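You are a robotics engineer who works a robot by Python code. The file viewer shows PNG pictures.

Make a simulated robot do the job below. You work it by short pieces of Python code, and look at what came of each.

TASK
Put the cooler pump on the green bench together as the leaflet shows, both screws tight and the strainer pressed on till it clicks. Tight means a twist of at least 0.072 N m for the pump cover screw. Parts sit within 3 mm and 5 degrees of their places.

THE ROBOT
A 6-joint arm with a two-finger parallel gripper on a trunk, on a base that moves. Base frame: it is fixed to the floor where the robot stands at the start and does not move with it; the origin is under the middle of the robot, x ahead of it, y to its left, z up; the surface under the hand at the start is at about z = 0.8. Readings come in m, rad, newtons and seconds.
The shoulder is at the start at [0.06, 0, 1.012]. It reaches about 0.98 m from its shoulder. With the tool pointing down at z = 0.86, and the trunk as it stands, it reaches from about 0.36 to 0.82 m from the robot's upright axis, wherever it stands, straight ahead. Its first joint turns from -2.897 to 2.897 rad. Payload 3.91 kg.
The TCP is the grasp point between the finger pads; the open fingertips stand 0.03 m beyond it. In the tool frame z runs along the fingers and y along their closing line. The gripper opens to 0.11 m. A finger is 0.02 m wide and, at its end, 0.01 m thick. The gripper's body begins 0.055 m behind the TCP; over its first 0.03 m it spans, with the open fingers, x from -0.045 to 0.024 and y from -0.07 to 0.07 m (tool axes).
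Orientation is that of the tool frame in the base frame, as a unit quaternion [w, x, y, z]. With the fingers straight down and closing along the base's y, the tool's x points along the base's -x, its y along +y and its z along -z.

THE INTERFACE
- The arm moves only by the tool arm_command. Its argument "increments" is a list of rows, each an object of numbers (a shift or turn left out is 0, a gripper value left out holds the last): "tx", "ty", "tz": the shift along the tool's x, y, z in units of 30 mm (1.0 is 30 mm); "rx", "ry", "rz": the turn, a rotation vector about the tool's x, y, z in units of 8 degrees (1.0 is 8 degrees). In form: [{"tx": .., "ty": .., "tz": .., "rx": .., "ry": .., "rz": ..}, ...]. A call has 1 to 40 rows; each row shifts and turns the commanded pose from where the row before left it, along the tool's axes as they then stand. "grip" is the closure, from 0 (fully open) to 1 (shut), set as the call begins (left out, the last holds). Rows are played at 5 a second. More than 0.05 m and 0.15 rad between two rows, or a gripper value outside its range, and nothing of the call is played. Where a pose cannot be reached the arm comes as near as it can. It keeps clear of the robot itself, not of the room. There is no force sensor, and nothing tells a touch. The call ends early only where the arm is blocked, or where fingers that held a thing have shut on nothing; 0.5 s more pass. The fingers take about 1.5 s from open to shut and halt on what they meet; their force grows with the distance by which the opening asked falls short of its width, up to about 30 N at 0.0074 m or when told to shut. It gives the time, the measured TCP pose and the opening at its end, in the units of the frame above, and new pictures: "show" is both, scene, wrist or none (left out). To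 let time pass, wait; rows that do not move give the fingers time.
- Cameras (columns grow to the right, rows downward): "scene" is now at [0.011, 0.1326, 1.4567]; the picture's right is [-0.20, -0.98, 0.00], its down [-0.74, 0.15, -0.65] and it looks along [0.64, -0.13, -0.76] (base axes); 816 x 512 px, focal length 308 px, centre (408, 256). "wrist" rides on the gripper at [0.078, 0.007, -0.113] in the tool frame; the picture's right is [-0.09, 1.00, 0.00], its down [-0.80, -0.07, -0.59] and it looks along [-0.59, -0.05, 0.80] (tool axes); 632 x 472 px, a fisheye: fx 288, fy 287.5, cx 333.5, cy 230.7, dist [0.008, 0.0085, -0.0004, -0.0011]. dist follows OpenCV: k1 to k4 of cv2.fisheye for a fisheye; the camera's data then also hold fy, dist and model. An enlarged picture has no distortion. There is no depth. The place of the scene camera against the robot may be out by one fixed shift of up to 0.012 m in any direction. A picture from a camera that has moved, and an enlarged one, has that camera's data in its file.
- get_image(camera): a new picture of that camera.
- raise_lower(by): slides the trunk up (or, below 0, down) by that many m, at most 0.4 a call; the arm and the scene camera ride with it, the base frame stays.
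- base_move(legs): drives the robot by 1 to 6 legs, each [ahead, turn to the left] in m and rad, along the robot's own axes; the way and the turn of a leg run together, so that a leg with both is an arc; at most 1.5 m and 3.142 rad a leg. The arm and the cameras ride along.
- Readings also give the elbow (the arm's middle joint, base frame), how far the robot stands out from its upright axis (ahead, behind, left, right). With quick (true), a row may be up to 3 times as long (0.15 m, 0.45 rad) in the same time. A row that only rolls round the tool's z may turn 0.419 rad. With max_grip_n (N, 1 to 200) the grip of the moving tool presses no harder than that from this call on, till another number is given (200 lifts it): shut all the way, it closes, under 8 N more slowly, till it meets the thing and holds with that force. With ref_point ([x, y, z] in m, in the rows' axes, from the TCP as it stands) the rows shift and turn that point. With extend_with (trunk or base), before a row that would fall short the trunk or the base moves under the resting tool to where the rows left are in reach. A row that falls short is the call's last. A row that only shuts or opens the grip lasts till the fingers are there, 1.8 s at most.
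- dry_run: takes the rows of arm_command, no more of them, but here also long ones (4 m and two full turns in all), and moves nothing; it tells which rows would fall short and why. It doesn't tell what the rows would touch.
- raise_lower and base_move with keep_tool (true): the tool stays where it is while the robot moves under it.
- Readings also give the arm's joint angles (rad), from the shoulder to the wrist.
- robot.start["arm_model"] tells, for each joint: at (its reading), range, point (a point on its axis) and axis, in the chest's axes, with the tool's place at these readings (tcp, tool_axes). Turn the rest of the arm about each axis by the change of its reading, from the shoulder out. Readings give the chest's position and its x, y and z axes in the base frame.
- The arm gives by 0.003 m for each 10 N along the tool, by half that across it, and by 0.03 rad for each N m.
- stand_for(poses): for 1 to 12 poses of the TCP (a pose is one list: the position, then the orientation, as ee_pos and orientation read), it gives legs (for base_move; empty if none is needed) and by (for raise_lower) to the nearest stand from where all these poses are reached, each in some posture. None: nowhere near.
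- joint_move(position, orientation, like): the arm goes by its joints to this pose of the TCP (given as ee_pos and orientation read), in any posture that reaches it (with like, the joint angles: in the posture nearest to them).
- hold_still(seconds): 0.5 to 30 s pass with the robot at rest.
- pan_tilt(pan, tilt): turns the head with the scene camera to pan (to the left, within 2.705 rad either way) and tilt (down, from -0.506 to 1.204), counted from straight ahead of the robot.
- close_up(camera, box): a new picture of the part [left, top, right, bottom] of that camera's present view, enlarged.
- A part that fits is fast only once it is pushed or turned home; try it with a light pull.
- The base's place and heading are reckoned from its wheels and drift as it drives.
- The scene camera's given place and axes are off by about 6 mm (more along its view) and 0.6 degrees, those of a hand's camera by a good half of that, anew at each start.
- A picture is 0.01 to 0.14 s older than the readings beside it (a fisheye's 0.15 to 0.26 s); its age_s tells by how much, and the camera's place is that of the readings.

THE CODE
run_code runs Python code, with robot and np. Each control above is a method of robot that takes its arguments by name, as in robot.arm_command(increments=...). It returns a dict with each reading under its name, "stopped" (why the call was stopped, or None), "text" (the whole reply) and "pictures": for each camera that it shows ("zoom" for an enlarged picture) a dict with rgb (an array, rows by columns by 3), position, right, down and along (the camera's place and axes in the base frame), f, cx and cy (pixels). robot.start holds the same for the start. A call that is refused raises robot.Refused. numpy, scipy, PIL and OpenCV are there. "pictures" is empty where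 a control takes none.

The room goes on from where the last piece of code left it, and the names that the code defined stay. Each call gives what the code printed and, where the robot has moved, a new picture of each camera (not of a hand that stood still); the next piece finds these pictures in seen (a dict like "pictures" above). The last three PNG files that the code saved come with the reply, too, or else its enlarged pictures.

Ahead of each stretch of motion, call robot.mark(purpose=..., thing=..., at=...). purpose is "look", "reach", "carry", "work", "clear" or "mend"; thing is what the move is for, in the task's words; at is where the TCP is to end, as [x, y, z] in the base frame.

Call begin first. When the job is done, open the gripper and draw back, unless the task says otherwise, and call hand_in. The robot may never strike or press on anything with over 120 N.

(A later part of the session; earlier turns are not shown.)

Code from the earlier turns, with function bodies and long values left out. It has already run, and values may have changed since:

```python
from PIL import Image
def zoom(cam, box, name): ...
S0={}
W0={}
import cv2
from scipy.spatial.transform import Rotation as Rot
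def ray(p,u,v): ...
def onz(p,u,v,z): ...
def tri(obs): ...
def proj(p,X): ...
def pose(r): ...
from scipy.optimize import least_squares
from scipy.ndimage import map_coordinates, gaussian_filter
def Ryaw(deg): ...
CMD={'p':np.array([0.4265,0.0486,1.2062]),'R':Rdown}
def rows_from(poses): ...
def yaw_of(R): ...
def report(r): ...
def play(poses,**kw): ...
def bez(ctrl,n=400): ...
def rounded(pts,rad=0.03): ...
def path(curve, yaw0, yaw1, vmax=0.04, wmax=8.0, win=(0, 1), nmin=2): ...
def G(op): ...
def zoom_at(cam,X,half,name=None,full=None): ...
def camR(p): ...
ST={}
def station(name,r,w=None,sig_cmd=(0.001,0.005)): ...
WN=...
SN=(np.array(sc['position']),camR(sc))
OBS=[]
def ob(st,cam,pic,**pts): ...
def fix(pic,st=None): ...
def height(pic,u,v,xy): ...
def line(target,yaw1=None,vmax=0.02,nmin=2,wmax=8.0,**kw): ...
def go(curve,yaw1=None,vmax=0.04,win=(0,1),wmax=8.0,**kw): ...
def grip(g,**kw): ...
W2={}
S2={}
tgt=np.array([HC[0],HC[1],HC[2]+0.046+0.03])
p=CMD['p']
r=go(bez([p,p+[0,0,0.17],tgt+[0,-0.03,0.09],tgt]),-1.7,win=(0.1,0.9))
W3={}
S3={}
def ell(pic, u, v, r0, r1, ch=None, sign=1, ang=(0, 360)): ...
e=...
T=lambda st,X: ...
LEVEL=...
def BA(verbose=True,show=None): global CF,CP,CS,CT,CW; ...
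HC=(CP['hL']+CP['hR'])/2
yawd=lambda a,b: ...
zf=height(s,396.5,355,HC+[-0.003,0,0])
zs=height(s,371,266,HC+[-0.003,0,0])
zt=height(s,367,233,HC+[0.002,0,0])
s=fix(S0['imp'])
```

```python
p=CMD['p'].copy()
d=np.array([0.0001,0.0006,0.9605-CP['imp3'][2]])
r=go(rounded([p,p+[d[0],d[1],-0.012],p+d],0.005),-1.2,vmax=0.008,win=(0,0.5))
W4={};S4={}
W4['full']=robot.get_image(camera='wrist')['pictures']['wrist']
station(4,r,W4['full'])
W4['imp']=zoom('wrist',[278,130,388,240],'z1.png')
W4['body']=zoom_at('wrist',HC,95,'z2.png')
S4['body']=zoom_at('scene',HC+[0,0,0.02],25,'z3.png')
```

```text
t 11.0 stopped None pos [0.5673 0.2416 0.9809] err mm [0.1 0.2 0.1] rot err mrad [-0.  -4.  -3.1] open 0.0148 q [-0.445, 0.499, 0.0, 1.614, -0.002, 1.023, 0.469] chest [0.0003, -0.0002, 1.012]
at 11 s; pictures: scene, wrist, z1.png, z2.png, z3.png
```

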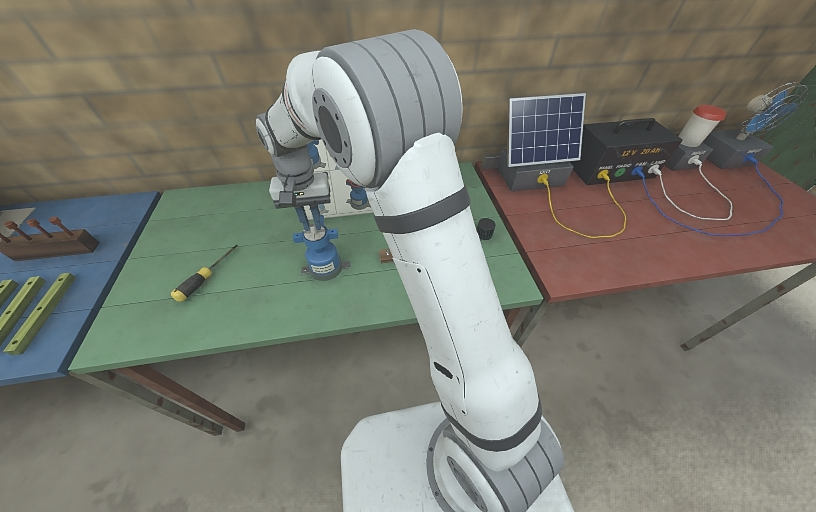

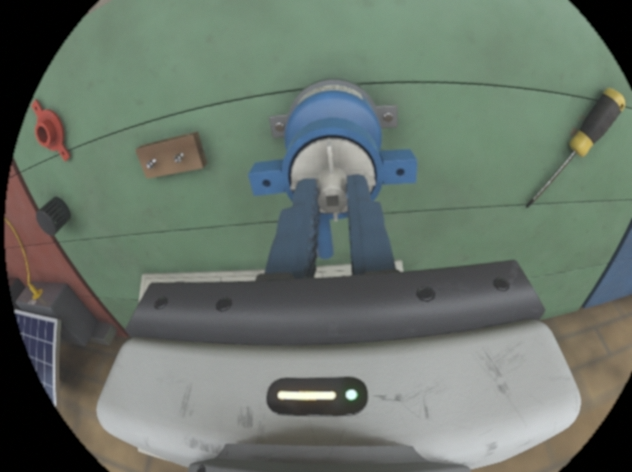

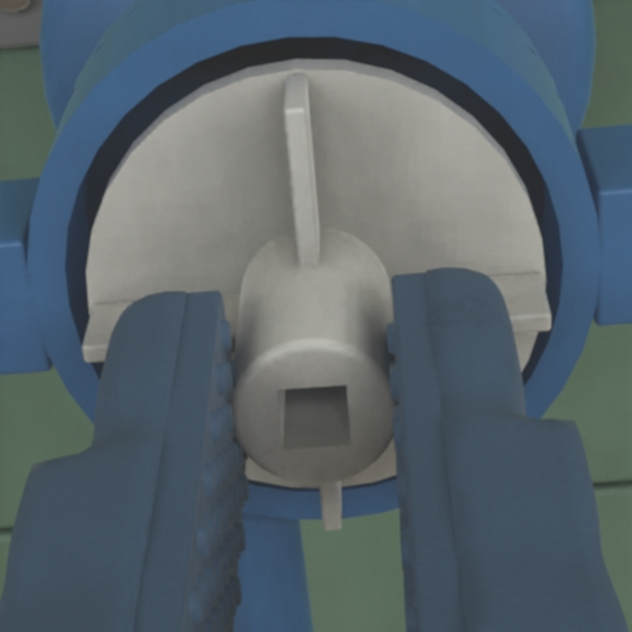

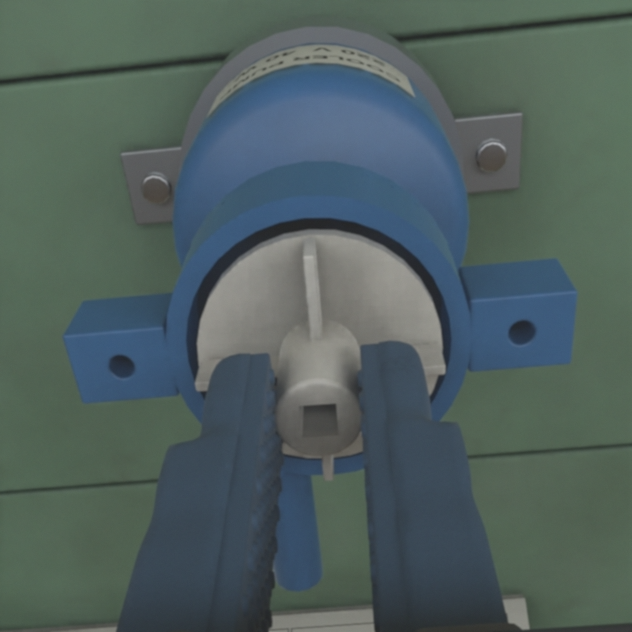

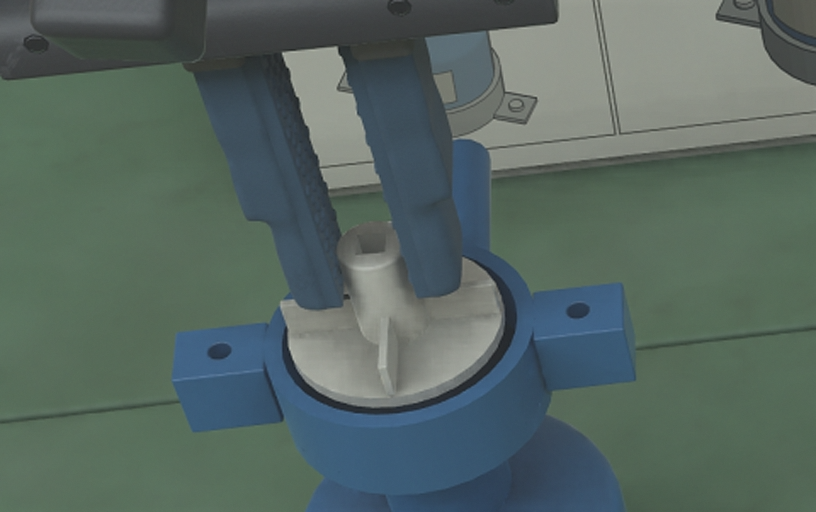

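```python
def snap(st,r,**k):
    w=robot.get_image(camera='wrist')['pictures']['wrist'];station(st,r,w,**k);return {'full':w}
e=[ell(W4['body'],522,332,7,19),ell(W4['body'],121,366,7,19)]
ob(4,'w',W4['body'],hL=e[0][0]+(0.7,),hR=e[1][0]+(0.7,),fN=(121.5,153.5),fF=(135.5,224),bolt=(155.5,189),boltL=(492,156),gN=(523,113),gF=(520,187),eLN=(576,290),eLF=(571,363),eRN=(64.5,335),eRF=(82,403))
robot.mark(purpose='work',thing='impeller',at=(CMD['p']+[0,0,-0.02]).round(4).tolist())
r=line(CMD['p']+[0,0,-0.020],vmax=0.005)
W5=snap(5,r,sig_cmd=(0.004,0.006));S5={}
W5['imp']=zoom('wrist',[278,130,388,240],'z1.png')
W5['body']=zoom_at('wrist',HC,105,'z2.png')
S5['body']=zoom_at('scene',HC+[0,0,0.02],25,'z3.png')
```

```text
t 12.6 stopped None pos [0.568  0.2421 0.9624] err mm [0.8 0.7 1.6] rot err mrad [-0.  -2.  -3.1] open 0.0148 q [-0.445, 0.522, 0.0, 1.634, -0.002, 0.986, 0.469] chest [0.0002, -0.0003, 1.0121]
at 13 s; pictures: scene, wrist, z1.png, z2.png, z3.png
```

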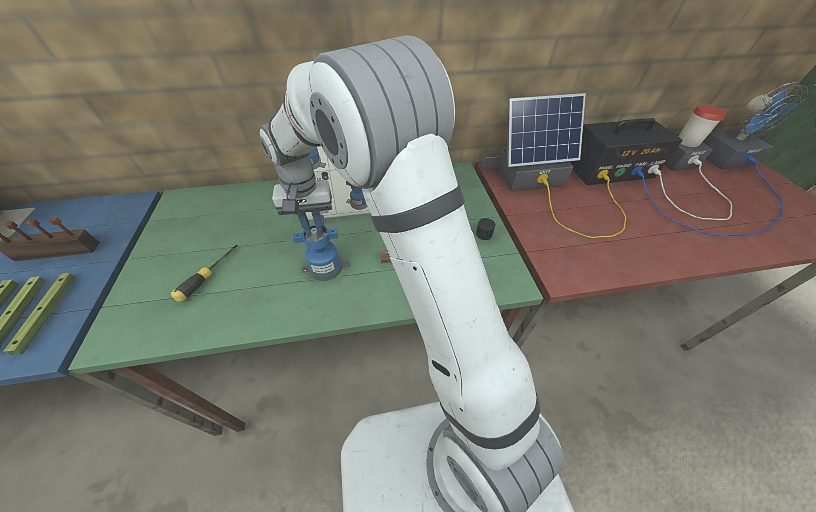

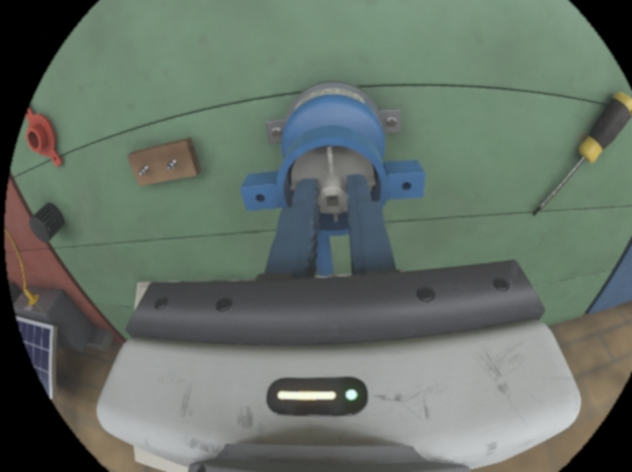

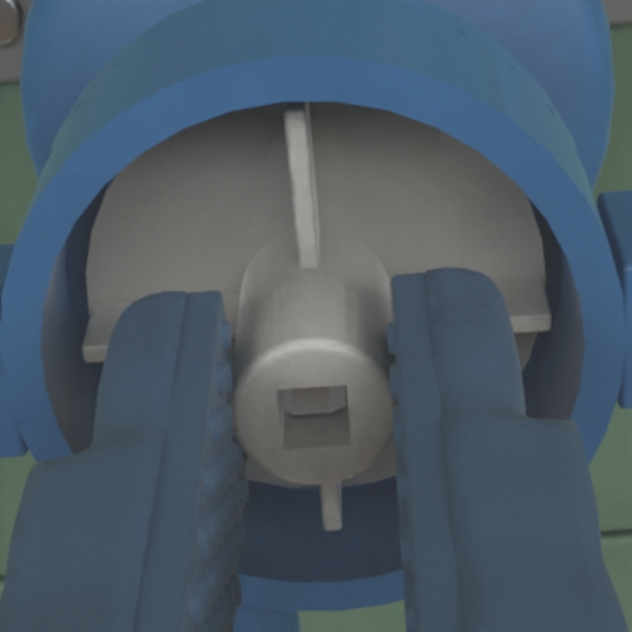

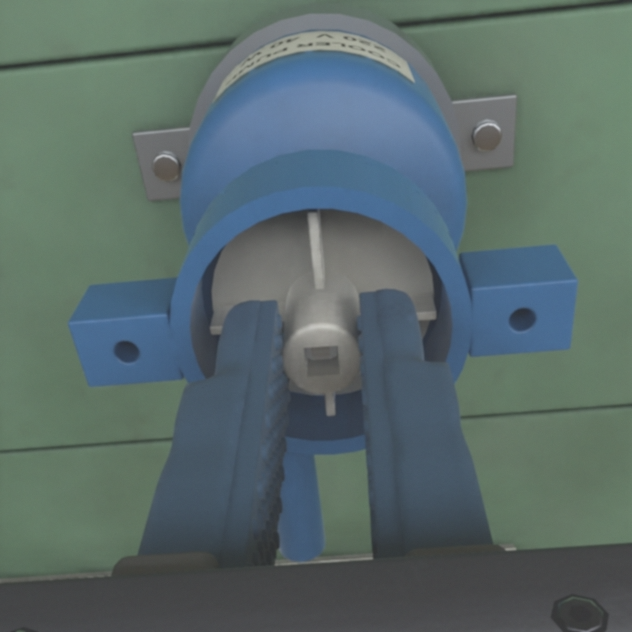

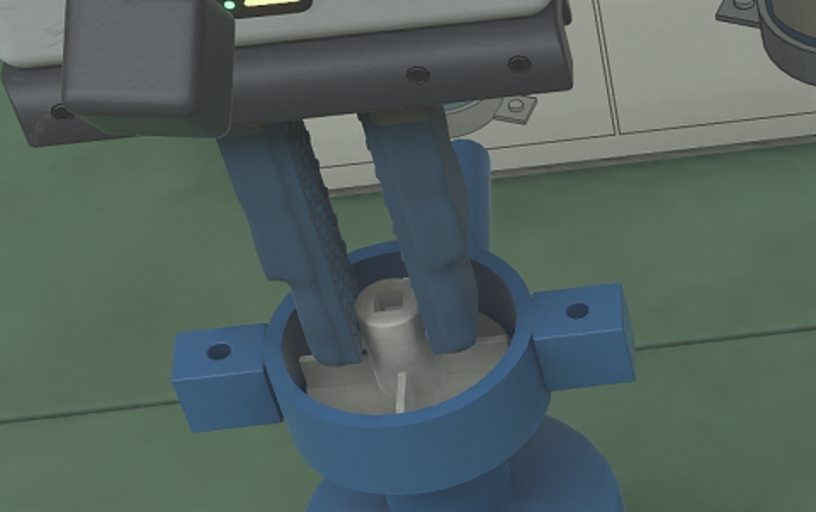

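```python
e=[ell(W5['body'],522,319,7,19),ell(W5['body'],126,351,7,19)]
ob(5,'w',W5['body'],hL=e[0][0]+(0.7,),hR=e[1][0]+(0.7,),fN=(133,132.5),fF=(148,200),bolt=(165.5,167),boltL=(487,135),gN=(517,95),gF=(513,166),eLN=(577.5,281),eLF=(570,348),eRN=(68.5,322.5),eRF=(88,386))
ob(5,'w',W5['imp'],imp5=(314,418));ob(5,'s',S5['body'],imp5=(387.5,300))
BA(False,show=['imp5','imp','hL','hR','cT','cF','cN'])
for s in (3,4,5): print(s,CT[s][0],CT[s][0]-ST[s]['cp'])
print('cover yaw',yawd(CP['cF'],CP['cN']),np.linalg.norm(CP['cF']-CP['cN']),(CP['cF']+CP['cN'])/2)
Image.fromarray(S0['cov2']['rgb']).save('z1.png');Image.fromarray(W0['cov2']['rgb']).save('z2.png');Image.fromarray(S0['str']['rgb']).save('z3.png')
```

```text
cost 44.1 n 254
st 5 vs read [-0.4 -0.8  0.3] vs cmd [ 0.4 -0.1  2. ] [ 1.  -0.1 -1.7]
cF [ 0.5221 -0.1348  0.8079] [0.6 0.6 1. ]
cN [ 0.4434 -0.1576  0.8079] [0.6 0.7 1. ]
cT [ 0.4828 -0.1463  0.8218] [0.6 0.7 1. ]
hL [0.5676 0.282  0.9329] [0.5 0.4 0.8]
hR [0.5657 0.2002 0.9329] [0.4 0.3 0.8]
imp [ 0.6227 -0.0528  0.8284] [0.7 0.5 1.2]
imp5 [0.5665 0.2415 0.9435] [0.7 0.4 1.1]
  big 3 s eRN [-2.8  2.2]
3 [0.5672 0.2405 1.0095] [ 0.     -0.0003 -0.0004]
4 [0.5675 0.2413 0.9808] [ 0.0002 -0.0001  0.    ]
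5 [0.5676 0.2413 0.9627] [ 0.0004 -0.0001  0.002 ]
cover yaw -73.85169024458094 0.08193209883513759 [ 0.4827 -0.1462  0.8079]
at 13 s; pictures: z1.png, z2.png, z3.png
```

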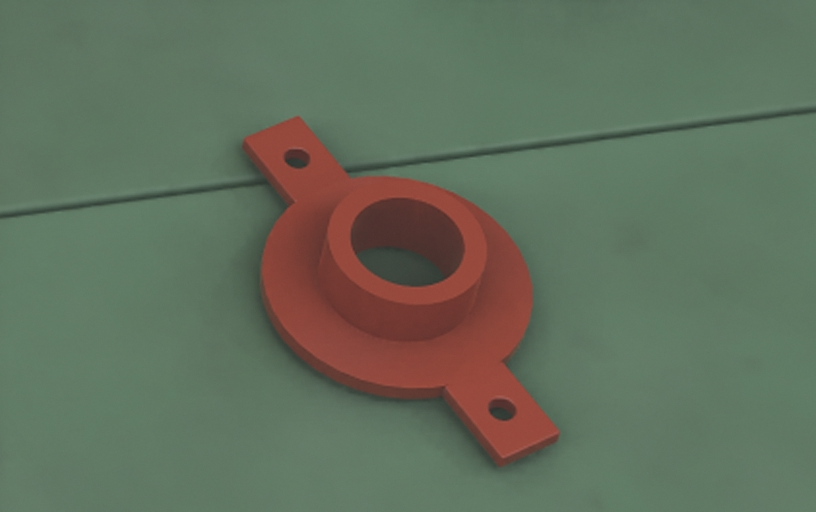

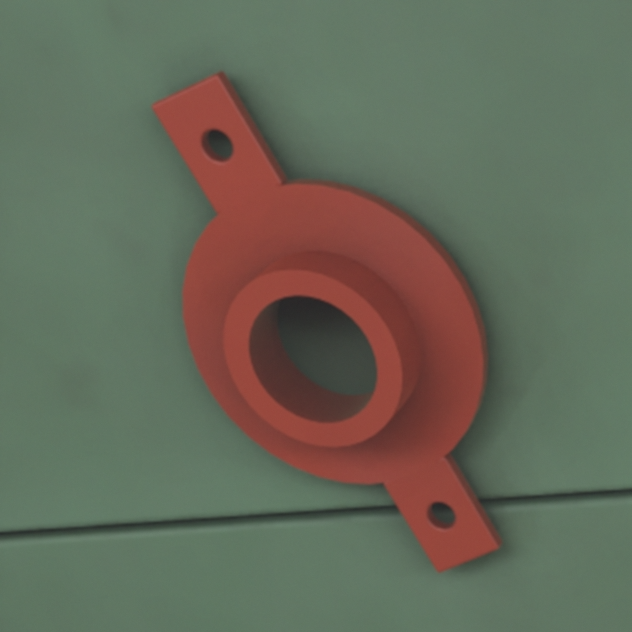

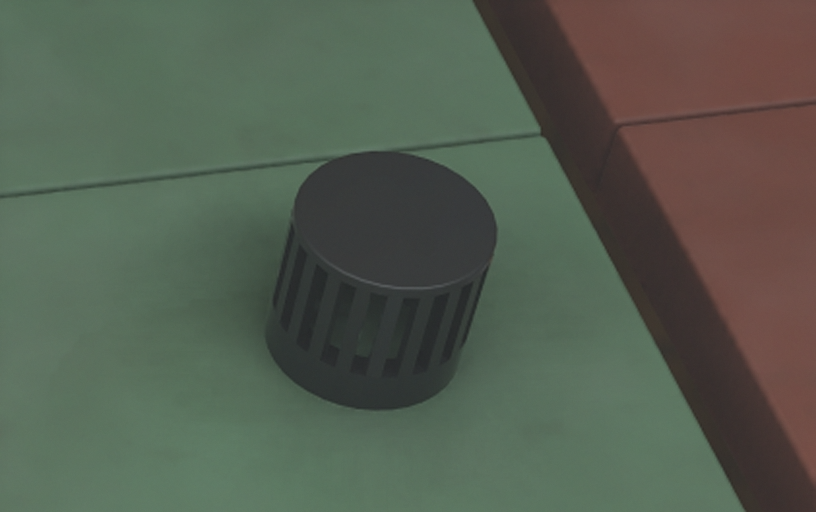

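```python
def pnp(pic,pts,st0,prior=0.01):
    # tool pose from known world points in one wrist picture
    p0,R0=ST[st0]['p'],ST[st0]['R']
    def f(x):
        q=fix(pic,(p0+x[:3],(Rot.from_rotvec(x[3:])*R0).as_matrix()))
        return np.r_[np.concatenate([proj(q,CP[n])[0]-uv[:2] for n,uv in pts.items()]),x[:3]/prior,x[3:]/0.0015]
    x=least_squares(f,np.zeros(6),x_scale=0.001).x
    return p0+x[:3],(Rot.from_rotvec(x[3:])*R0).as_matrix()
r=line(CMD['p']+[0,0,-0.0025],vmax=0.005)
W6=snap(6,r,sig_cmd=(0.006,0.006))
W6['imp']=zoom('wrist',[278,130,388,240],'z1.png')
W6['body']=zoom_at('wrist',HC,105,'z2.png',full=W5['full'])
print([ell(W5['body'],522,319,7,19),ell(W5['body'],126,351,7,19)])
print([ell(W6['body'],522,319,7,19),ell(W6['body'],126,351,7,19)])
```

```text
t 13.1 stopped None pos [0.568  0.242  0.9624] err mm [0.8 0.6 4.1] rot err mrad [ 2.  -2.  -3.1] open 0.0148 q [-0.443, 0.522, 0.0, 1.634, 0.0, 0.983, 0.468] chest [-0.0001, -0.0003, 1.0121]
[((522.01, 318.97), (22.1, 27.6)), ((126.22, 351.22), (20.7, 26.0))]
[((522.36, 319.71), (22.2, 27.4)), ((125.85, 352.25), (20.8, 26.1))]
at 13 s; pictures: scene, wrist, z1.png, z2.png
```

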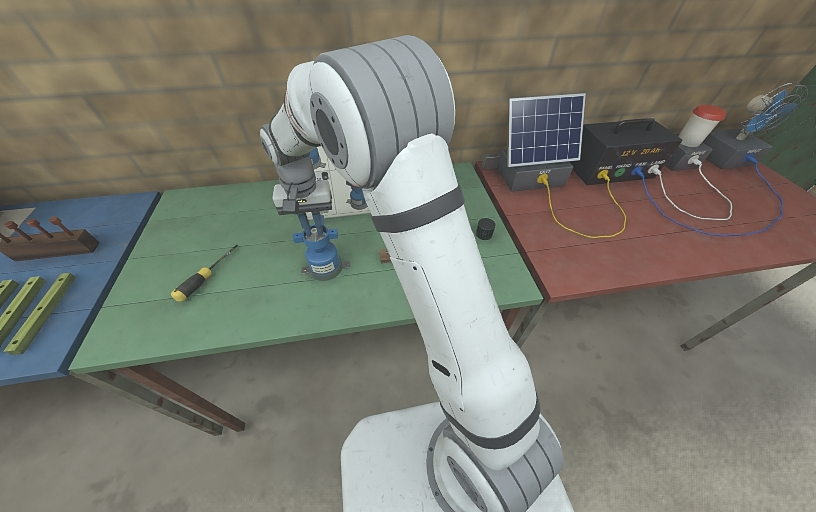

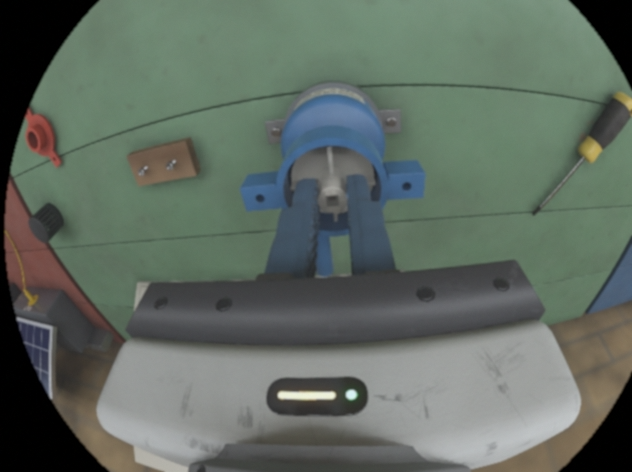

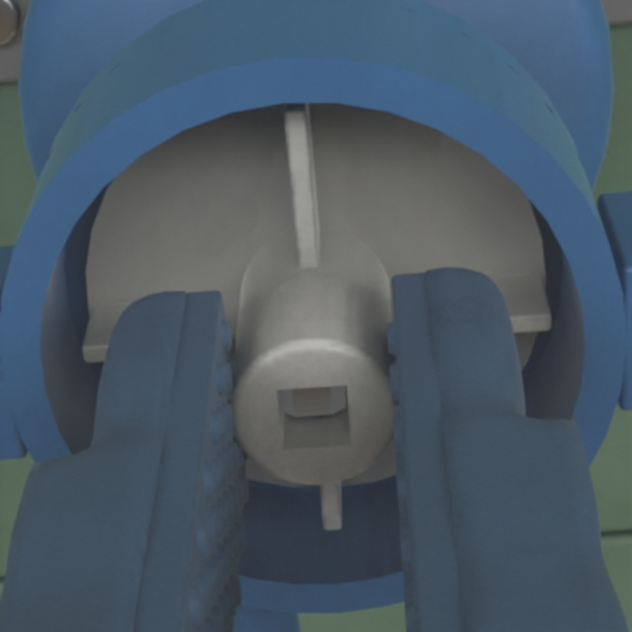

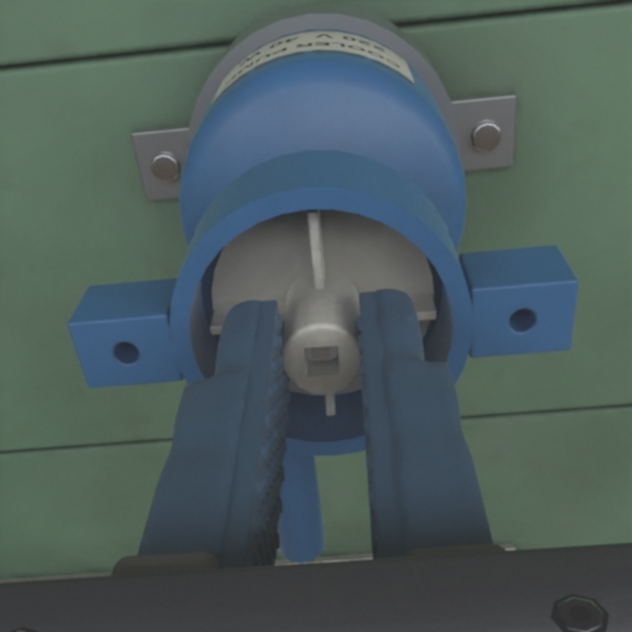

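```python
p=CMD['p'].copy();R=CMD['R']
robot.mark(purpose='clear',thing='impeller',at=(p+[0,0,0.03]).round(4).tolist())
r=play([(p+[0,0,dz],R) for dz in (0.003,0.004,0.0042,0.010,0.022,0.03)],grip=G(0.022))
CC=(CP['cF']+CP['cN'])/2
tgt=np.array([CC[0],CC[1],0.8408])
robot.mark(purpose='reach',thing='pump cover',at=tgt.round(4).tolist())
p=CMD['p'].copy()
cv=np.vstack([bez([p,p+[0,-0.02,0.07],tgt+[0,0,0.2],tgt+[0,0,0.025]]),tgt[None]])
print(robot.dry_run(increments=rows_from(path(cv,CMD['yaw'],-73.85,win=(0.08,0.85))))['text'])
r=go(cv,-73.85,win=(0.08,0.85),grip=G(0.055))
W7=snap(7,r)
W7['cov']=zoom('wrist',[228,80,438,290],'z1.png')
```

```text
t 14.7 stopped None pos [0.5674 0.2406 0.9886] err mm [ 0.2 -0.8  0.3] rot err mrad [ 2.  -4.  -3.1] open 0.022 q [-0.445, 0.49, 0.0, 1.607, 0.0, 1.038, 0.469] chest [-0.0, -0.0001, 1.012]
every row is in reach
t 18.3 stopped None pos [ 0.4824 -0.1475  0.8404] err mm [-0.3 -1.3 -0.4] rot err mrad [-0.4  2.8  6.3] open 0.055 q [0.335, 0.504, 0.0, 2.101, 0.002, 0.538, 0.946] chest [0.0001, -0.0, 1.012]
at 18 s; pictures: scene, wrist, z1.png
```

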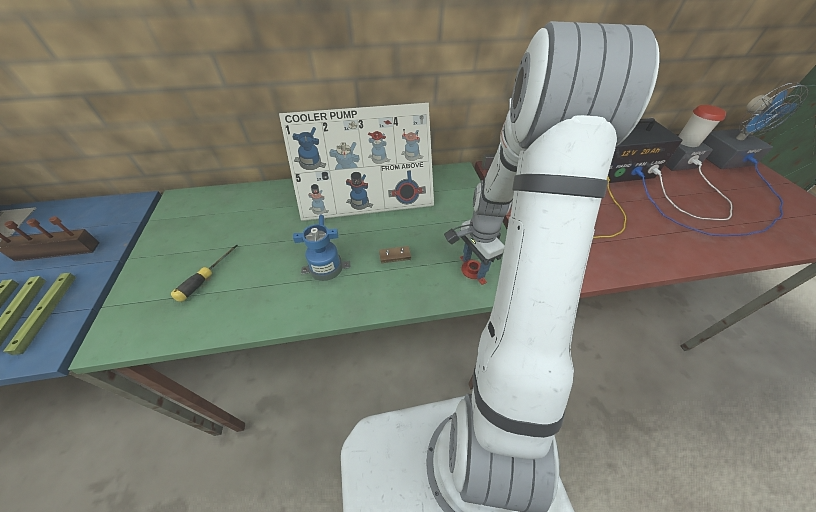

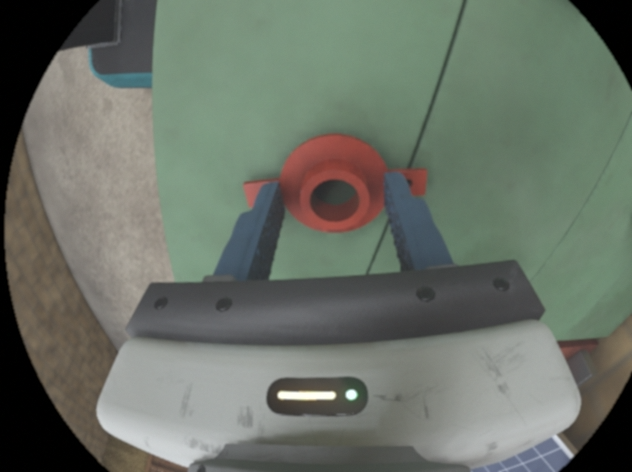

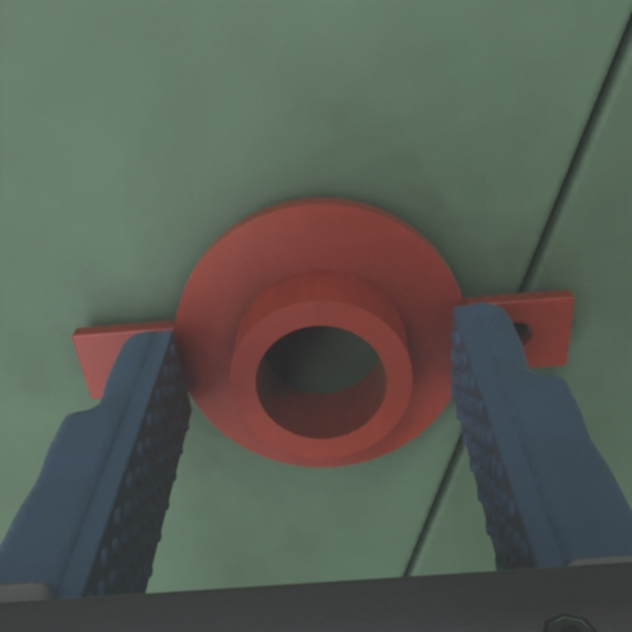

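```python
def circle_fit(pic,c,rad,sign,ch=None,w=0.0012,ang=(0,360),R=np.eye(3)):
    # edge points of a level circle near (c, rad); returns fitted centre and radius at that height
    im=pic['rgb'].astype(float);g=gaussian_filter(im.mean(2) if ch is None else im@np.array(ch,float),1.0)
    rs=np.linspace(rad-w,rad+w,121);pts=[]
    for a in np.radians(np.arange(ang[0],ang[1],4)):
        e=np.array([np.cos(a),np.sin(a),0]);uv=proj(pic,np.array(c)+rs[:,None]*(R@e))
        pr=map_coordinates(g,[uv[:,1],uv[:,0]],order=3,mode='nearest');k=np.argmax(sign*np.gradient(pr) if sign else np.abs(np.gradient(pr)));pts.append(rs[k]*e[:2])
    pts=np.array(pts)
    s=least_squares(lambda x:(np.linalg.norm(pts-x[:2],axis=1)-x[2])*1e4,[0,0,rad],loss='cauchy',x_scale=1e-3)
    return np.array(c)+R@np.r_[s.x[:2],0],round(s.x[2],5),round(float(np.median(np.abs(s.fun)))/10,3)
print('before',circle_fit(fix(W7['cov'],'tool'),[0,0,0.019],0.012,1))
S7={'imp':zoom_at('scene',HC,22,'z2.png')}
r=grip(1.0,max_grip_n=20)
W8=snap(8,r);S8={}
W8['cov']=zoom('wrist',[228,80,438,290],'z1.png')
S8['cov']=zoom_at('scene',CC+[0,0,0.02],25,'z3.png')
print('after',circle_fit(fix(W8['cov'],'tool'),[0,0,0.019],0.012,1))
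```

```text
before (array([0.0007, 0.001 , 0.019 ]), np.float64(0.01272), 0.058)
t 19.7 stopped None pos [ 0.4826 -0.1479  0.8405] err mm [-0.1 -1.7 -0.3] rot err mrad [ 3.6  4.8 -3.7] open 0.035 q [0.335, 0.504, 0.0, 2.101, 0.002, 0.541, 0.955] chest [0.0001, -0.0001, 1.012]
after (array([ 0.0005, -0.    ,  0.019 ]), np.float64(0.0128), 0.033)
at 20 s; pictures: scene, wrist, z2.png, z1.png, z3.png
```

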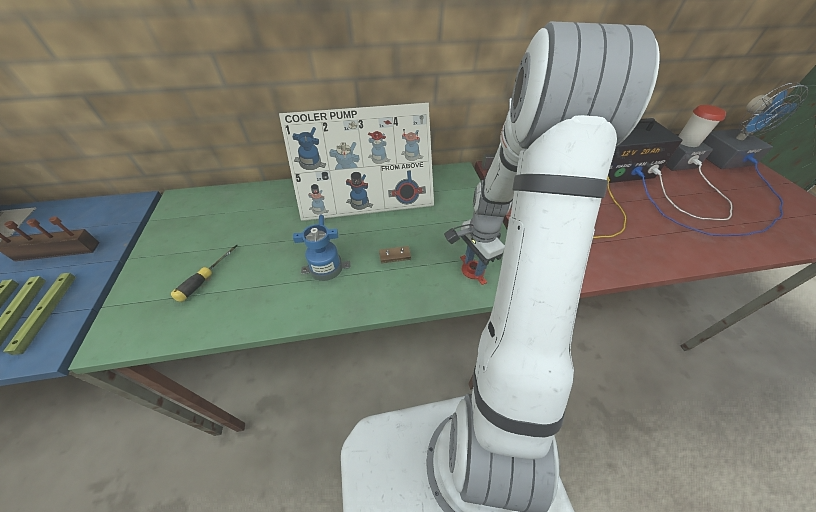

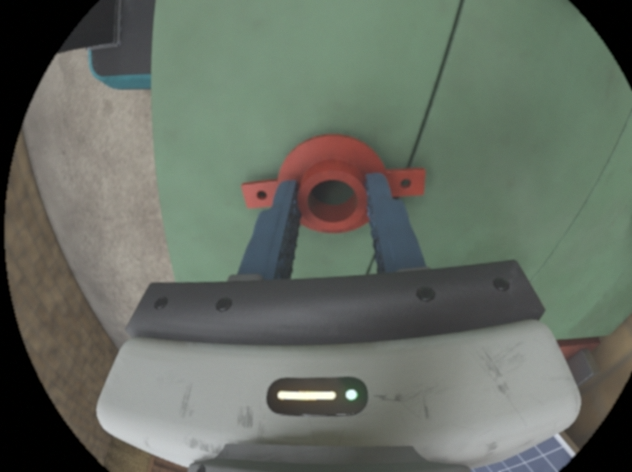

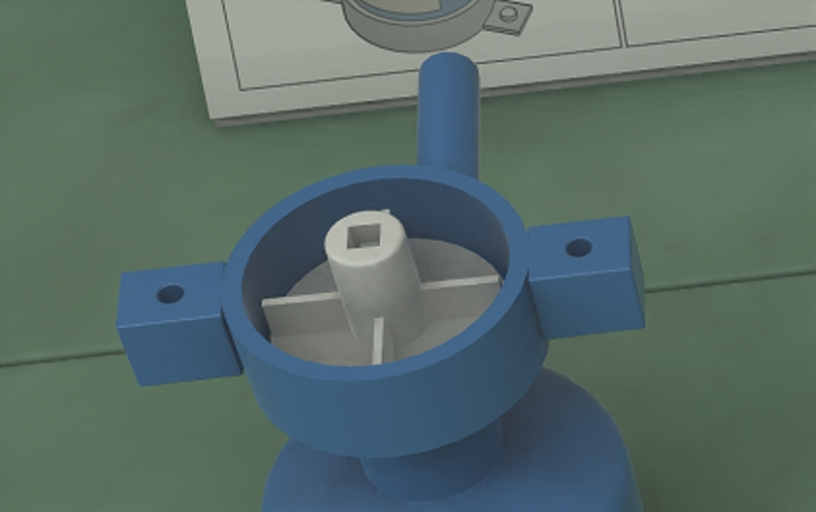

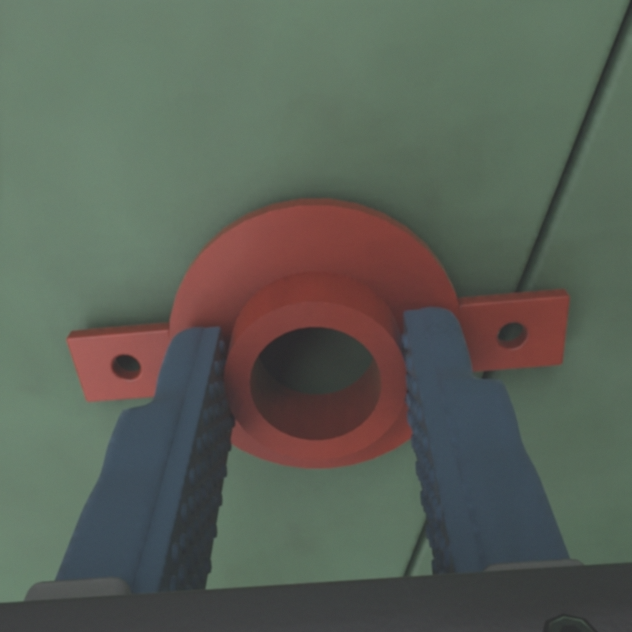

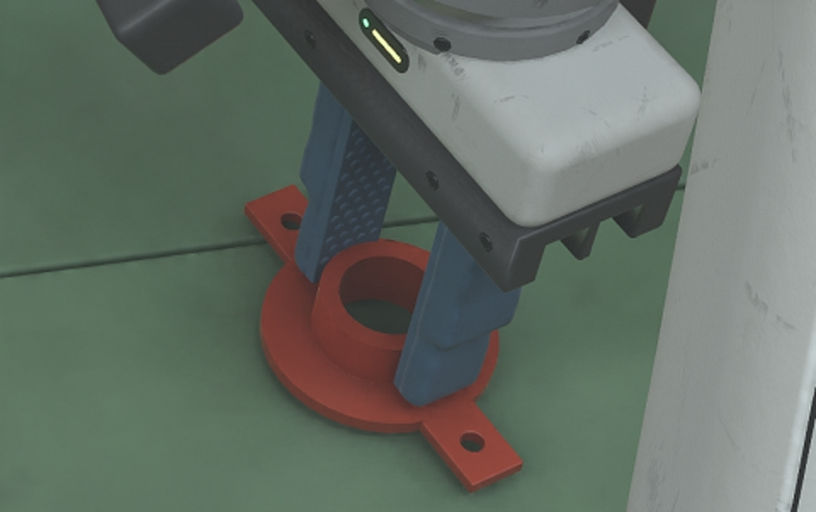

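```python
red=(1,-0.5,-0.5)
e=[ell(W8['cov'],512,335,7,20,ch=(1,0,0)),ell(W8['cov'],125,366,7,20,ch=(1,0,0)),ell(S8['cov'],472,442,5,18,ch=(1,0,0))];print(e)
w=fix(W8['cov'],'tool');a=onz(w,*e[0][0],0.033);b=onz(w,*e[1][0],0.033);print(a,b,np.linalg.norm(a-b))
ob(8,'w',W8['cov'],cN8=e[1][0],k1=(67,338),k2=(86,402),k3=(569.5,293),k4=(562,364),Fpm=(220,327,2),Fpp=(403,311,2))
ob(8,'s',S8['cov'],cN8=e[2][0],k1=(472,484.5),k2=(522,460),k3=(246,205),k4=(294.5,185),Fpm=(394,381,2),Fpp=(314,281,3))
BA(False,show=['k1','k2','k3','k4','cN8'])
HC=(CP['hL']+CP['hR'])/2
tgt=np.array([HC[0]+0.0005,HC[1]+0.0002,0.995])
robot.mark(purpose='carry',thing='pump cover',at=[float(tgt[0]),float(tgt[1]),0.97])
p=CMD['p']
r=go(bez([p,p+[0,0,0.18],tgt+[0,-0.02,0.10],tgt]),-1.3,win=(0.08,0.9))
W9=snap(9,r);S9={}
W9['cov']=zoom('wrist',[228,80,438,290],'z1.png')
S9['body']=zoom_at('scene',HC+[0,0,0.02],25,'z3.png')
```

```text
[((511.8, 334.95), (24.8, 30.3)), ((125.65, 366.66), (24.1, 29.6)), ((472.01, 441.83), (18.6, 25.0))]
[0.0007 0.0409 0.033 ] [ 0.0007 -0.041   0.033 ] 0.0818495543966817
cost 49.8 n 285
st 8 vs read [0.3 0.5 0.3] vs cmd [ 0.2 -1.2 -0. ] [ 4.7  3.3 -1.7]
cN8 [ 0.4432 -0.1581  0.8073] [0.5 0.6 1. ]
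k1 [ 0.4307 -0.1537  0.807 ] [0.5 0.6 1. ]
k2 [ 0.4349 -0.1684  0.808 ] [0.5 0.6 1. ]
k3 [ 0.5309 -0.1251  0.8059] [1.2 0.8 2. ]
k4 [ 0.5355 -0.1408  0.8057] [1.2 0.9 2. ]
  big 3 s eRN [-2.8  2.2]
t 23.3 stopped None pos [0.5665 0.2421 0.9937] err mm [-0.7  0.7 -1.3] rot err mrad [-4.  -2.   2.7] open 0.035 q [-0.447, 0.487, 0.0, 1.595, -0.003, 1.059, 0.469] chest [0.0002, -0.0, 1.012]
at 23 s; pictures: scene, wrist, z1.png, z3.png
```

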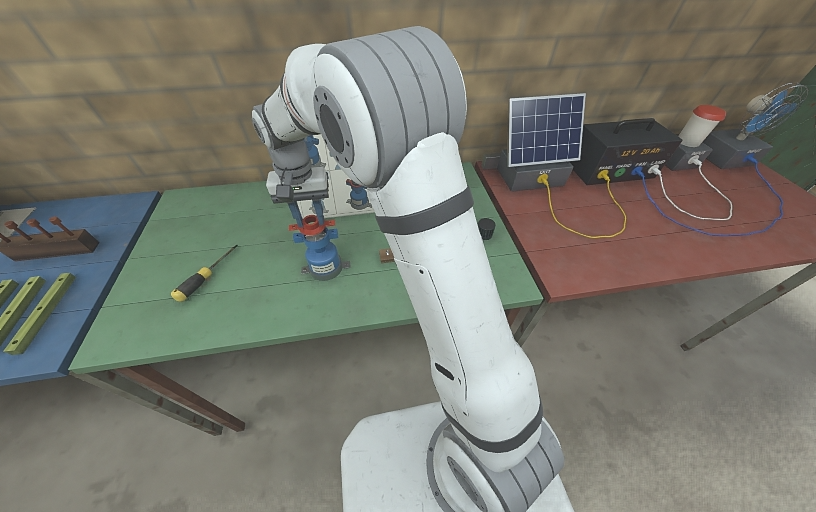

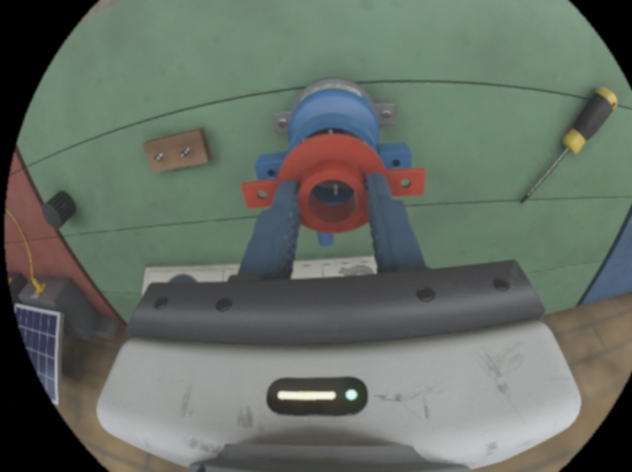

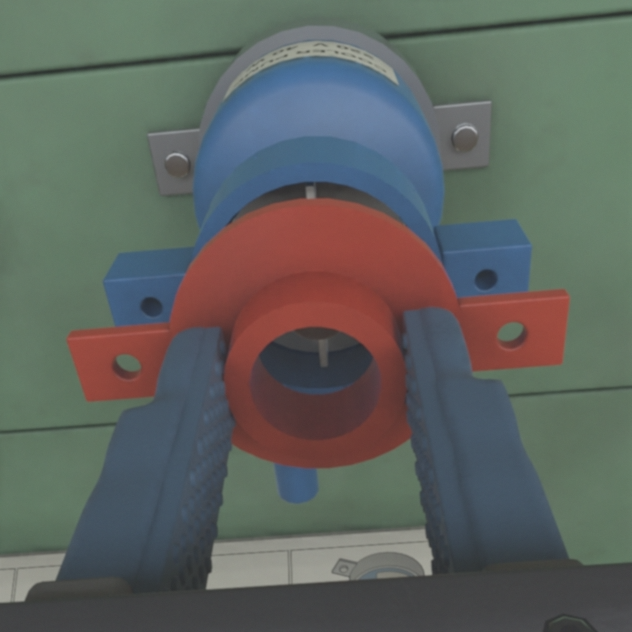

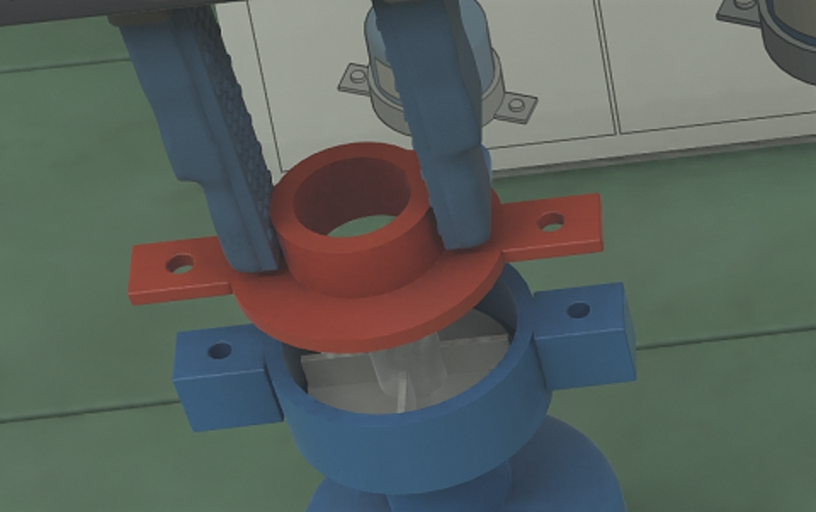

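```python
e=[ell(W9['cov'],486,279,5,16),ell(W9['cov'],151.5,306,5,16)]
ob(9,'w',W9['cov'],hL=e[0][0]+(0.7,),hR=e[1][0]+(0.7,),fN=(147.5,133),fF=(160.5,195),bolt=(176.5,165),boltL=(465.5,137),gN=(492,100),gF=(489,166),eLN=(531,245),eRN=(104,280.5),c9L=(511.8,334.8),c9R=(126,366.4),k91=(67.5,338),k92=(86.5,401.5),k93=(569,293),k94=(562,364))
ob(9,'s',S9['body'],c9L=(179.5,264),c9R=(551,222),k93=(128.5,294),k94=(133,245),k91=(602,238.5),k92=(599,194))
BA(False,show=['hL','hR','c9L','c9R','k91','k92','k93','k94'])
HC=(CP['hL']+CP['hR'])/2
w=fix(W9['cov'],9);zc=CT[9][0][2]-0.033
a=onz(w,511.8,334.8,zc);b=onz(w,126,366.4,zc);print(a,b,(a+b)/2,HC,yawd(a,b),yawd(CP['hL'],CP['hR']))
a=onz(w,*e[0][0],HC[2]);b=onz(w,*e[1][0],HC[2]);print(a,b,(a+b)/2,yawd(a,b))
s=fix(S9['body']);print('ear thickness',CP['k93'][2]-height(s,132,304,CP['k93']),CP['k91'][2]-height(s,603.5,250,CP['k91']))
```

```text
cost 66.2 n 317
st 9 vs read [ 0.5 -0.3  1.6] vs cmd [-0.3  0.4  0.3] [-2.  -0.6  2.1]
c9L [0.568  0.2833 0.9605] [0.9 0.5 1.2]
c9R [0.5653 0.201  0.962 ] [0.6 0.3 0.9]
hL [0.5677 0.2821 0.9324] [0.4 0.3 0.7]
hR [0.5657 0.2003 0.9324] [0.4 0.3 0.7]
k91 [0.5578 0.1901 0.9615] [0.6 0.3 0.9]
k92 [0.5729 0.1899 0.962 ] [0.7 0.4 0.9]
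k93 [0.5595 0.294  0.9612] [0.8 0.5 1.1]
k94 [0.5765 0.2942 0.9602] [1.  0.5 1.3]
  big 3 s eRN [-3.5  2.6]
[0.567  0.2825 0.9623] [0.5654 0.2008 0.9623] [0.5662 0.2417 0.9623] [0.5667 0.2412 0.9324] -1.141967058124692 -1.364662875681418
[0.5677 0.2821 0.9324] [0.5655 0.2006 0.9324] [0.5666 0.2414 0.9324] -1.4751187630542972
ear thickness 0.0030148799551709127 0.003509105897497089
at 23 s; pictures: none, as the robot has not moved
```

```python
p=CMD['p'].copy();d=np.array([0.0002,-0.0004,-0.0285])
r=go(rounded([p,p+[d[0],d[1],-0.012],p+d],0.005),-1.5,vmax=0.007,win=(0,0.5))
W10=snap(10,r,sig_cmd=(0.003,0.006));S10={}
W10['cov']=zoom('wrist',[228,80,438,290],'z1.png')
W10['hL']=zoom('wrist',[380,158,432,210]);W10['hR']=zoom('wrist',[236,169,288,221])
Image.fromarray(np.hstack([W10['hR']['rgb'],W10['hL']['rgb']])).save('z2.png')
S10['body']=zoom_at('scene',HC+[0,0,0.02],25,'z3.png')
```

```text
t 24.8 stopped None pos [0.5666 0.2416 0.9699] err mm [-0.8  0.6  3.4] rot err mrad [-4.  -1.9  6.2] open 0.035 q [-0.445, 0.515, 0.0, 1.625, -0.003, 1.002, 0.468] chest [-0.0003, -0.0002, 1.0122]
Traceback (most recent call last):
  File "code24", line 6, in <module>
    W10['hL']=zoom('wrist',[380,158,432,210]);W10['hR']=zoom('wrist',[236,169,288,221])
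              ~~~~^^^^^^^^^^^^^^^^^^^^^^^^^^^
TypeError: zoom() missing 1 required positional argument: 'name'
at 25 s; pictures: scene, wrist, z1.png
```

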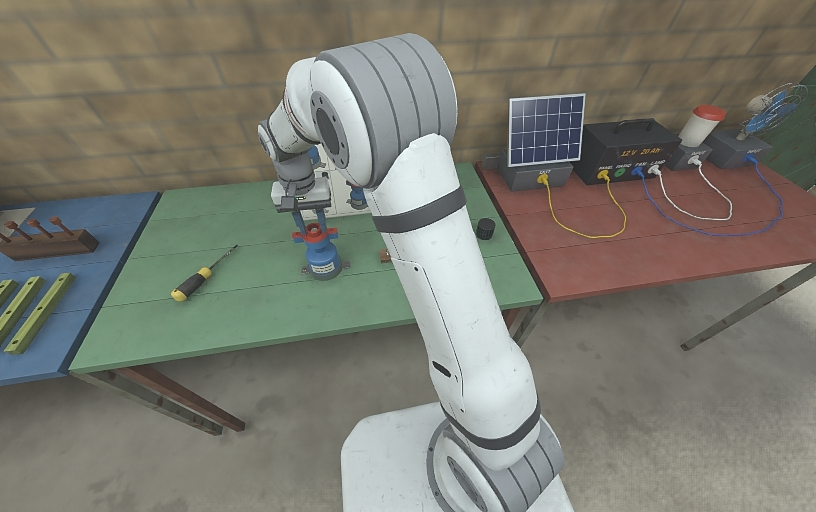

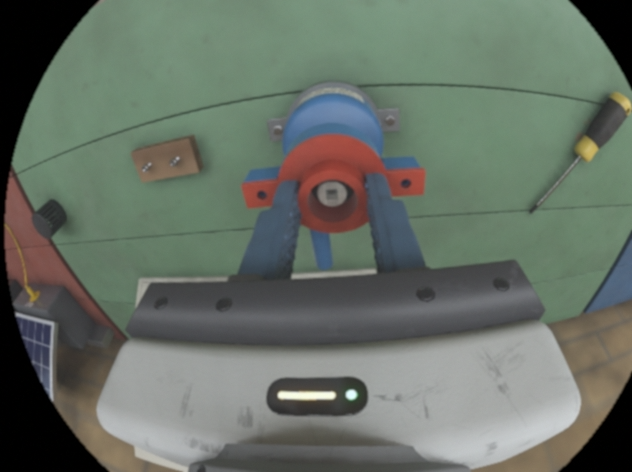

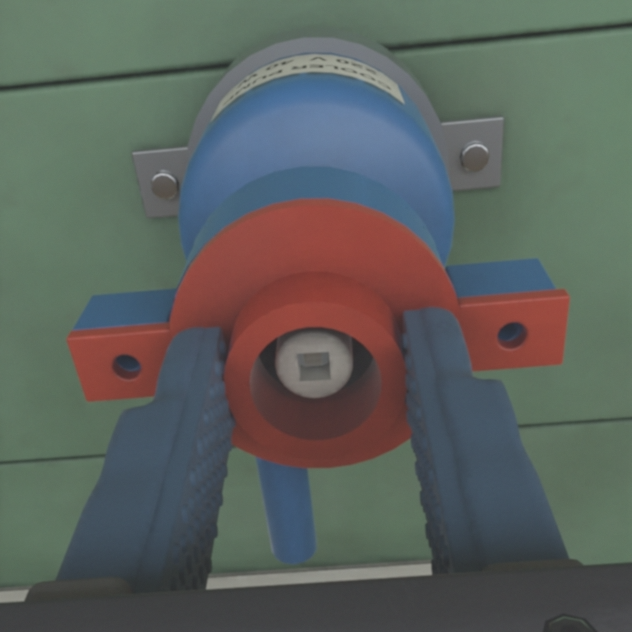

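```python
def zoom(cam, box, name=None):
    p = robot.close_up(camera=cam, box=box)['pictures']['zoom']
    if name: Image.fromarray(p['rgb']).save(name)
    return p
W10['hL']=zoom('wrist',[376,152,434,210]);W10['hR']=zoom('wrist',[234,163,292,221])
def bright(a,g=1.5): return np.clip(a.astype(float)*g,0,255).astype(np.uint8)
Image.fromarray(bright(np.hstack([W10['hR']['rgb'],W10['hL']['rgb']]))).save('z2.png')
S10['body']=zoom_at('scene',HC+[0,0,0.0],20,'z3.png')
```

```text
at 25 s; pictures: z2.png, z3.png
```

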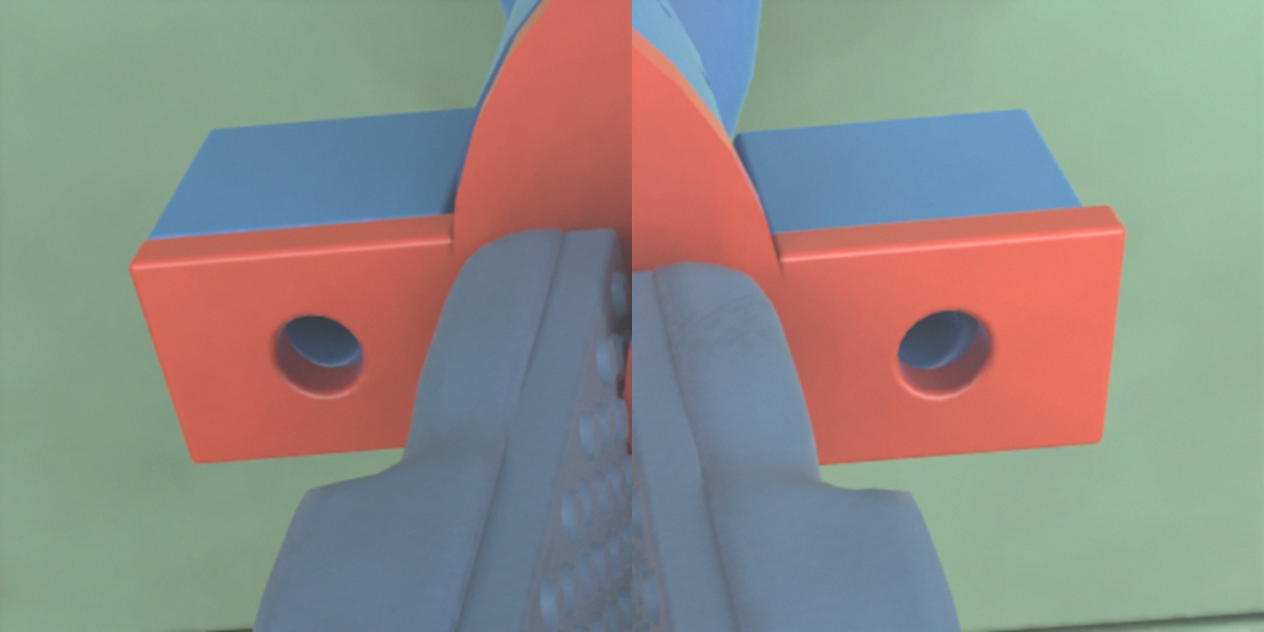

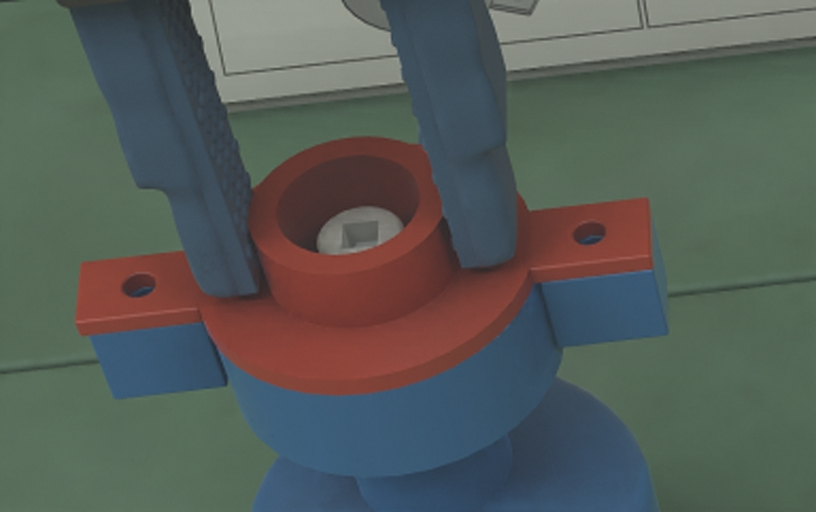

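```python
r=line(CMD['p']+[0,-0.0006,0.0027],vmax=0.005)
W11=snap(11,r,sig_cmd=(0.0015,0.006));S11={}
W11['cov']=zoom('wrist',[228,80,438,290],'z1.png')
W11['hL']=zoom('wrist',[376,152,434,210]);W11['hR']=zoom('wrist',[234,163,292,221])
Image.fromarray(bright(np.hstack([W11['hR']['rgb'],W11['hL']['rgb']]))).save('z2.png')
W11['blk']=zoom('wrist',[130,128,204,192],'z3.png')
```

```text
t 25.4 stopped None pos [0.5666 0.2411 0.9699] err mm [-0.8  0.7  0.7] rot err mrad [-2.1 -4.   6.2] open 0.035 q [-0.445, 0.513, 0.0, 1.627, -0.003, 1.0, 0.468] chest [-0.0, -0.0001, 1.0119]
at 25 s; pictures: scene, wrist, z1.png, z2.png, z3.png
```

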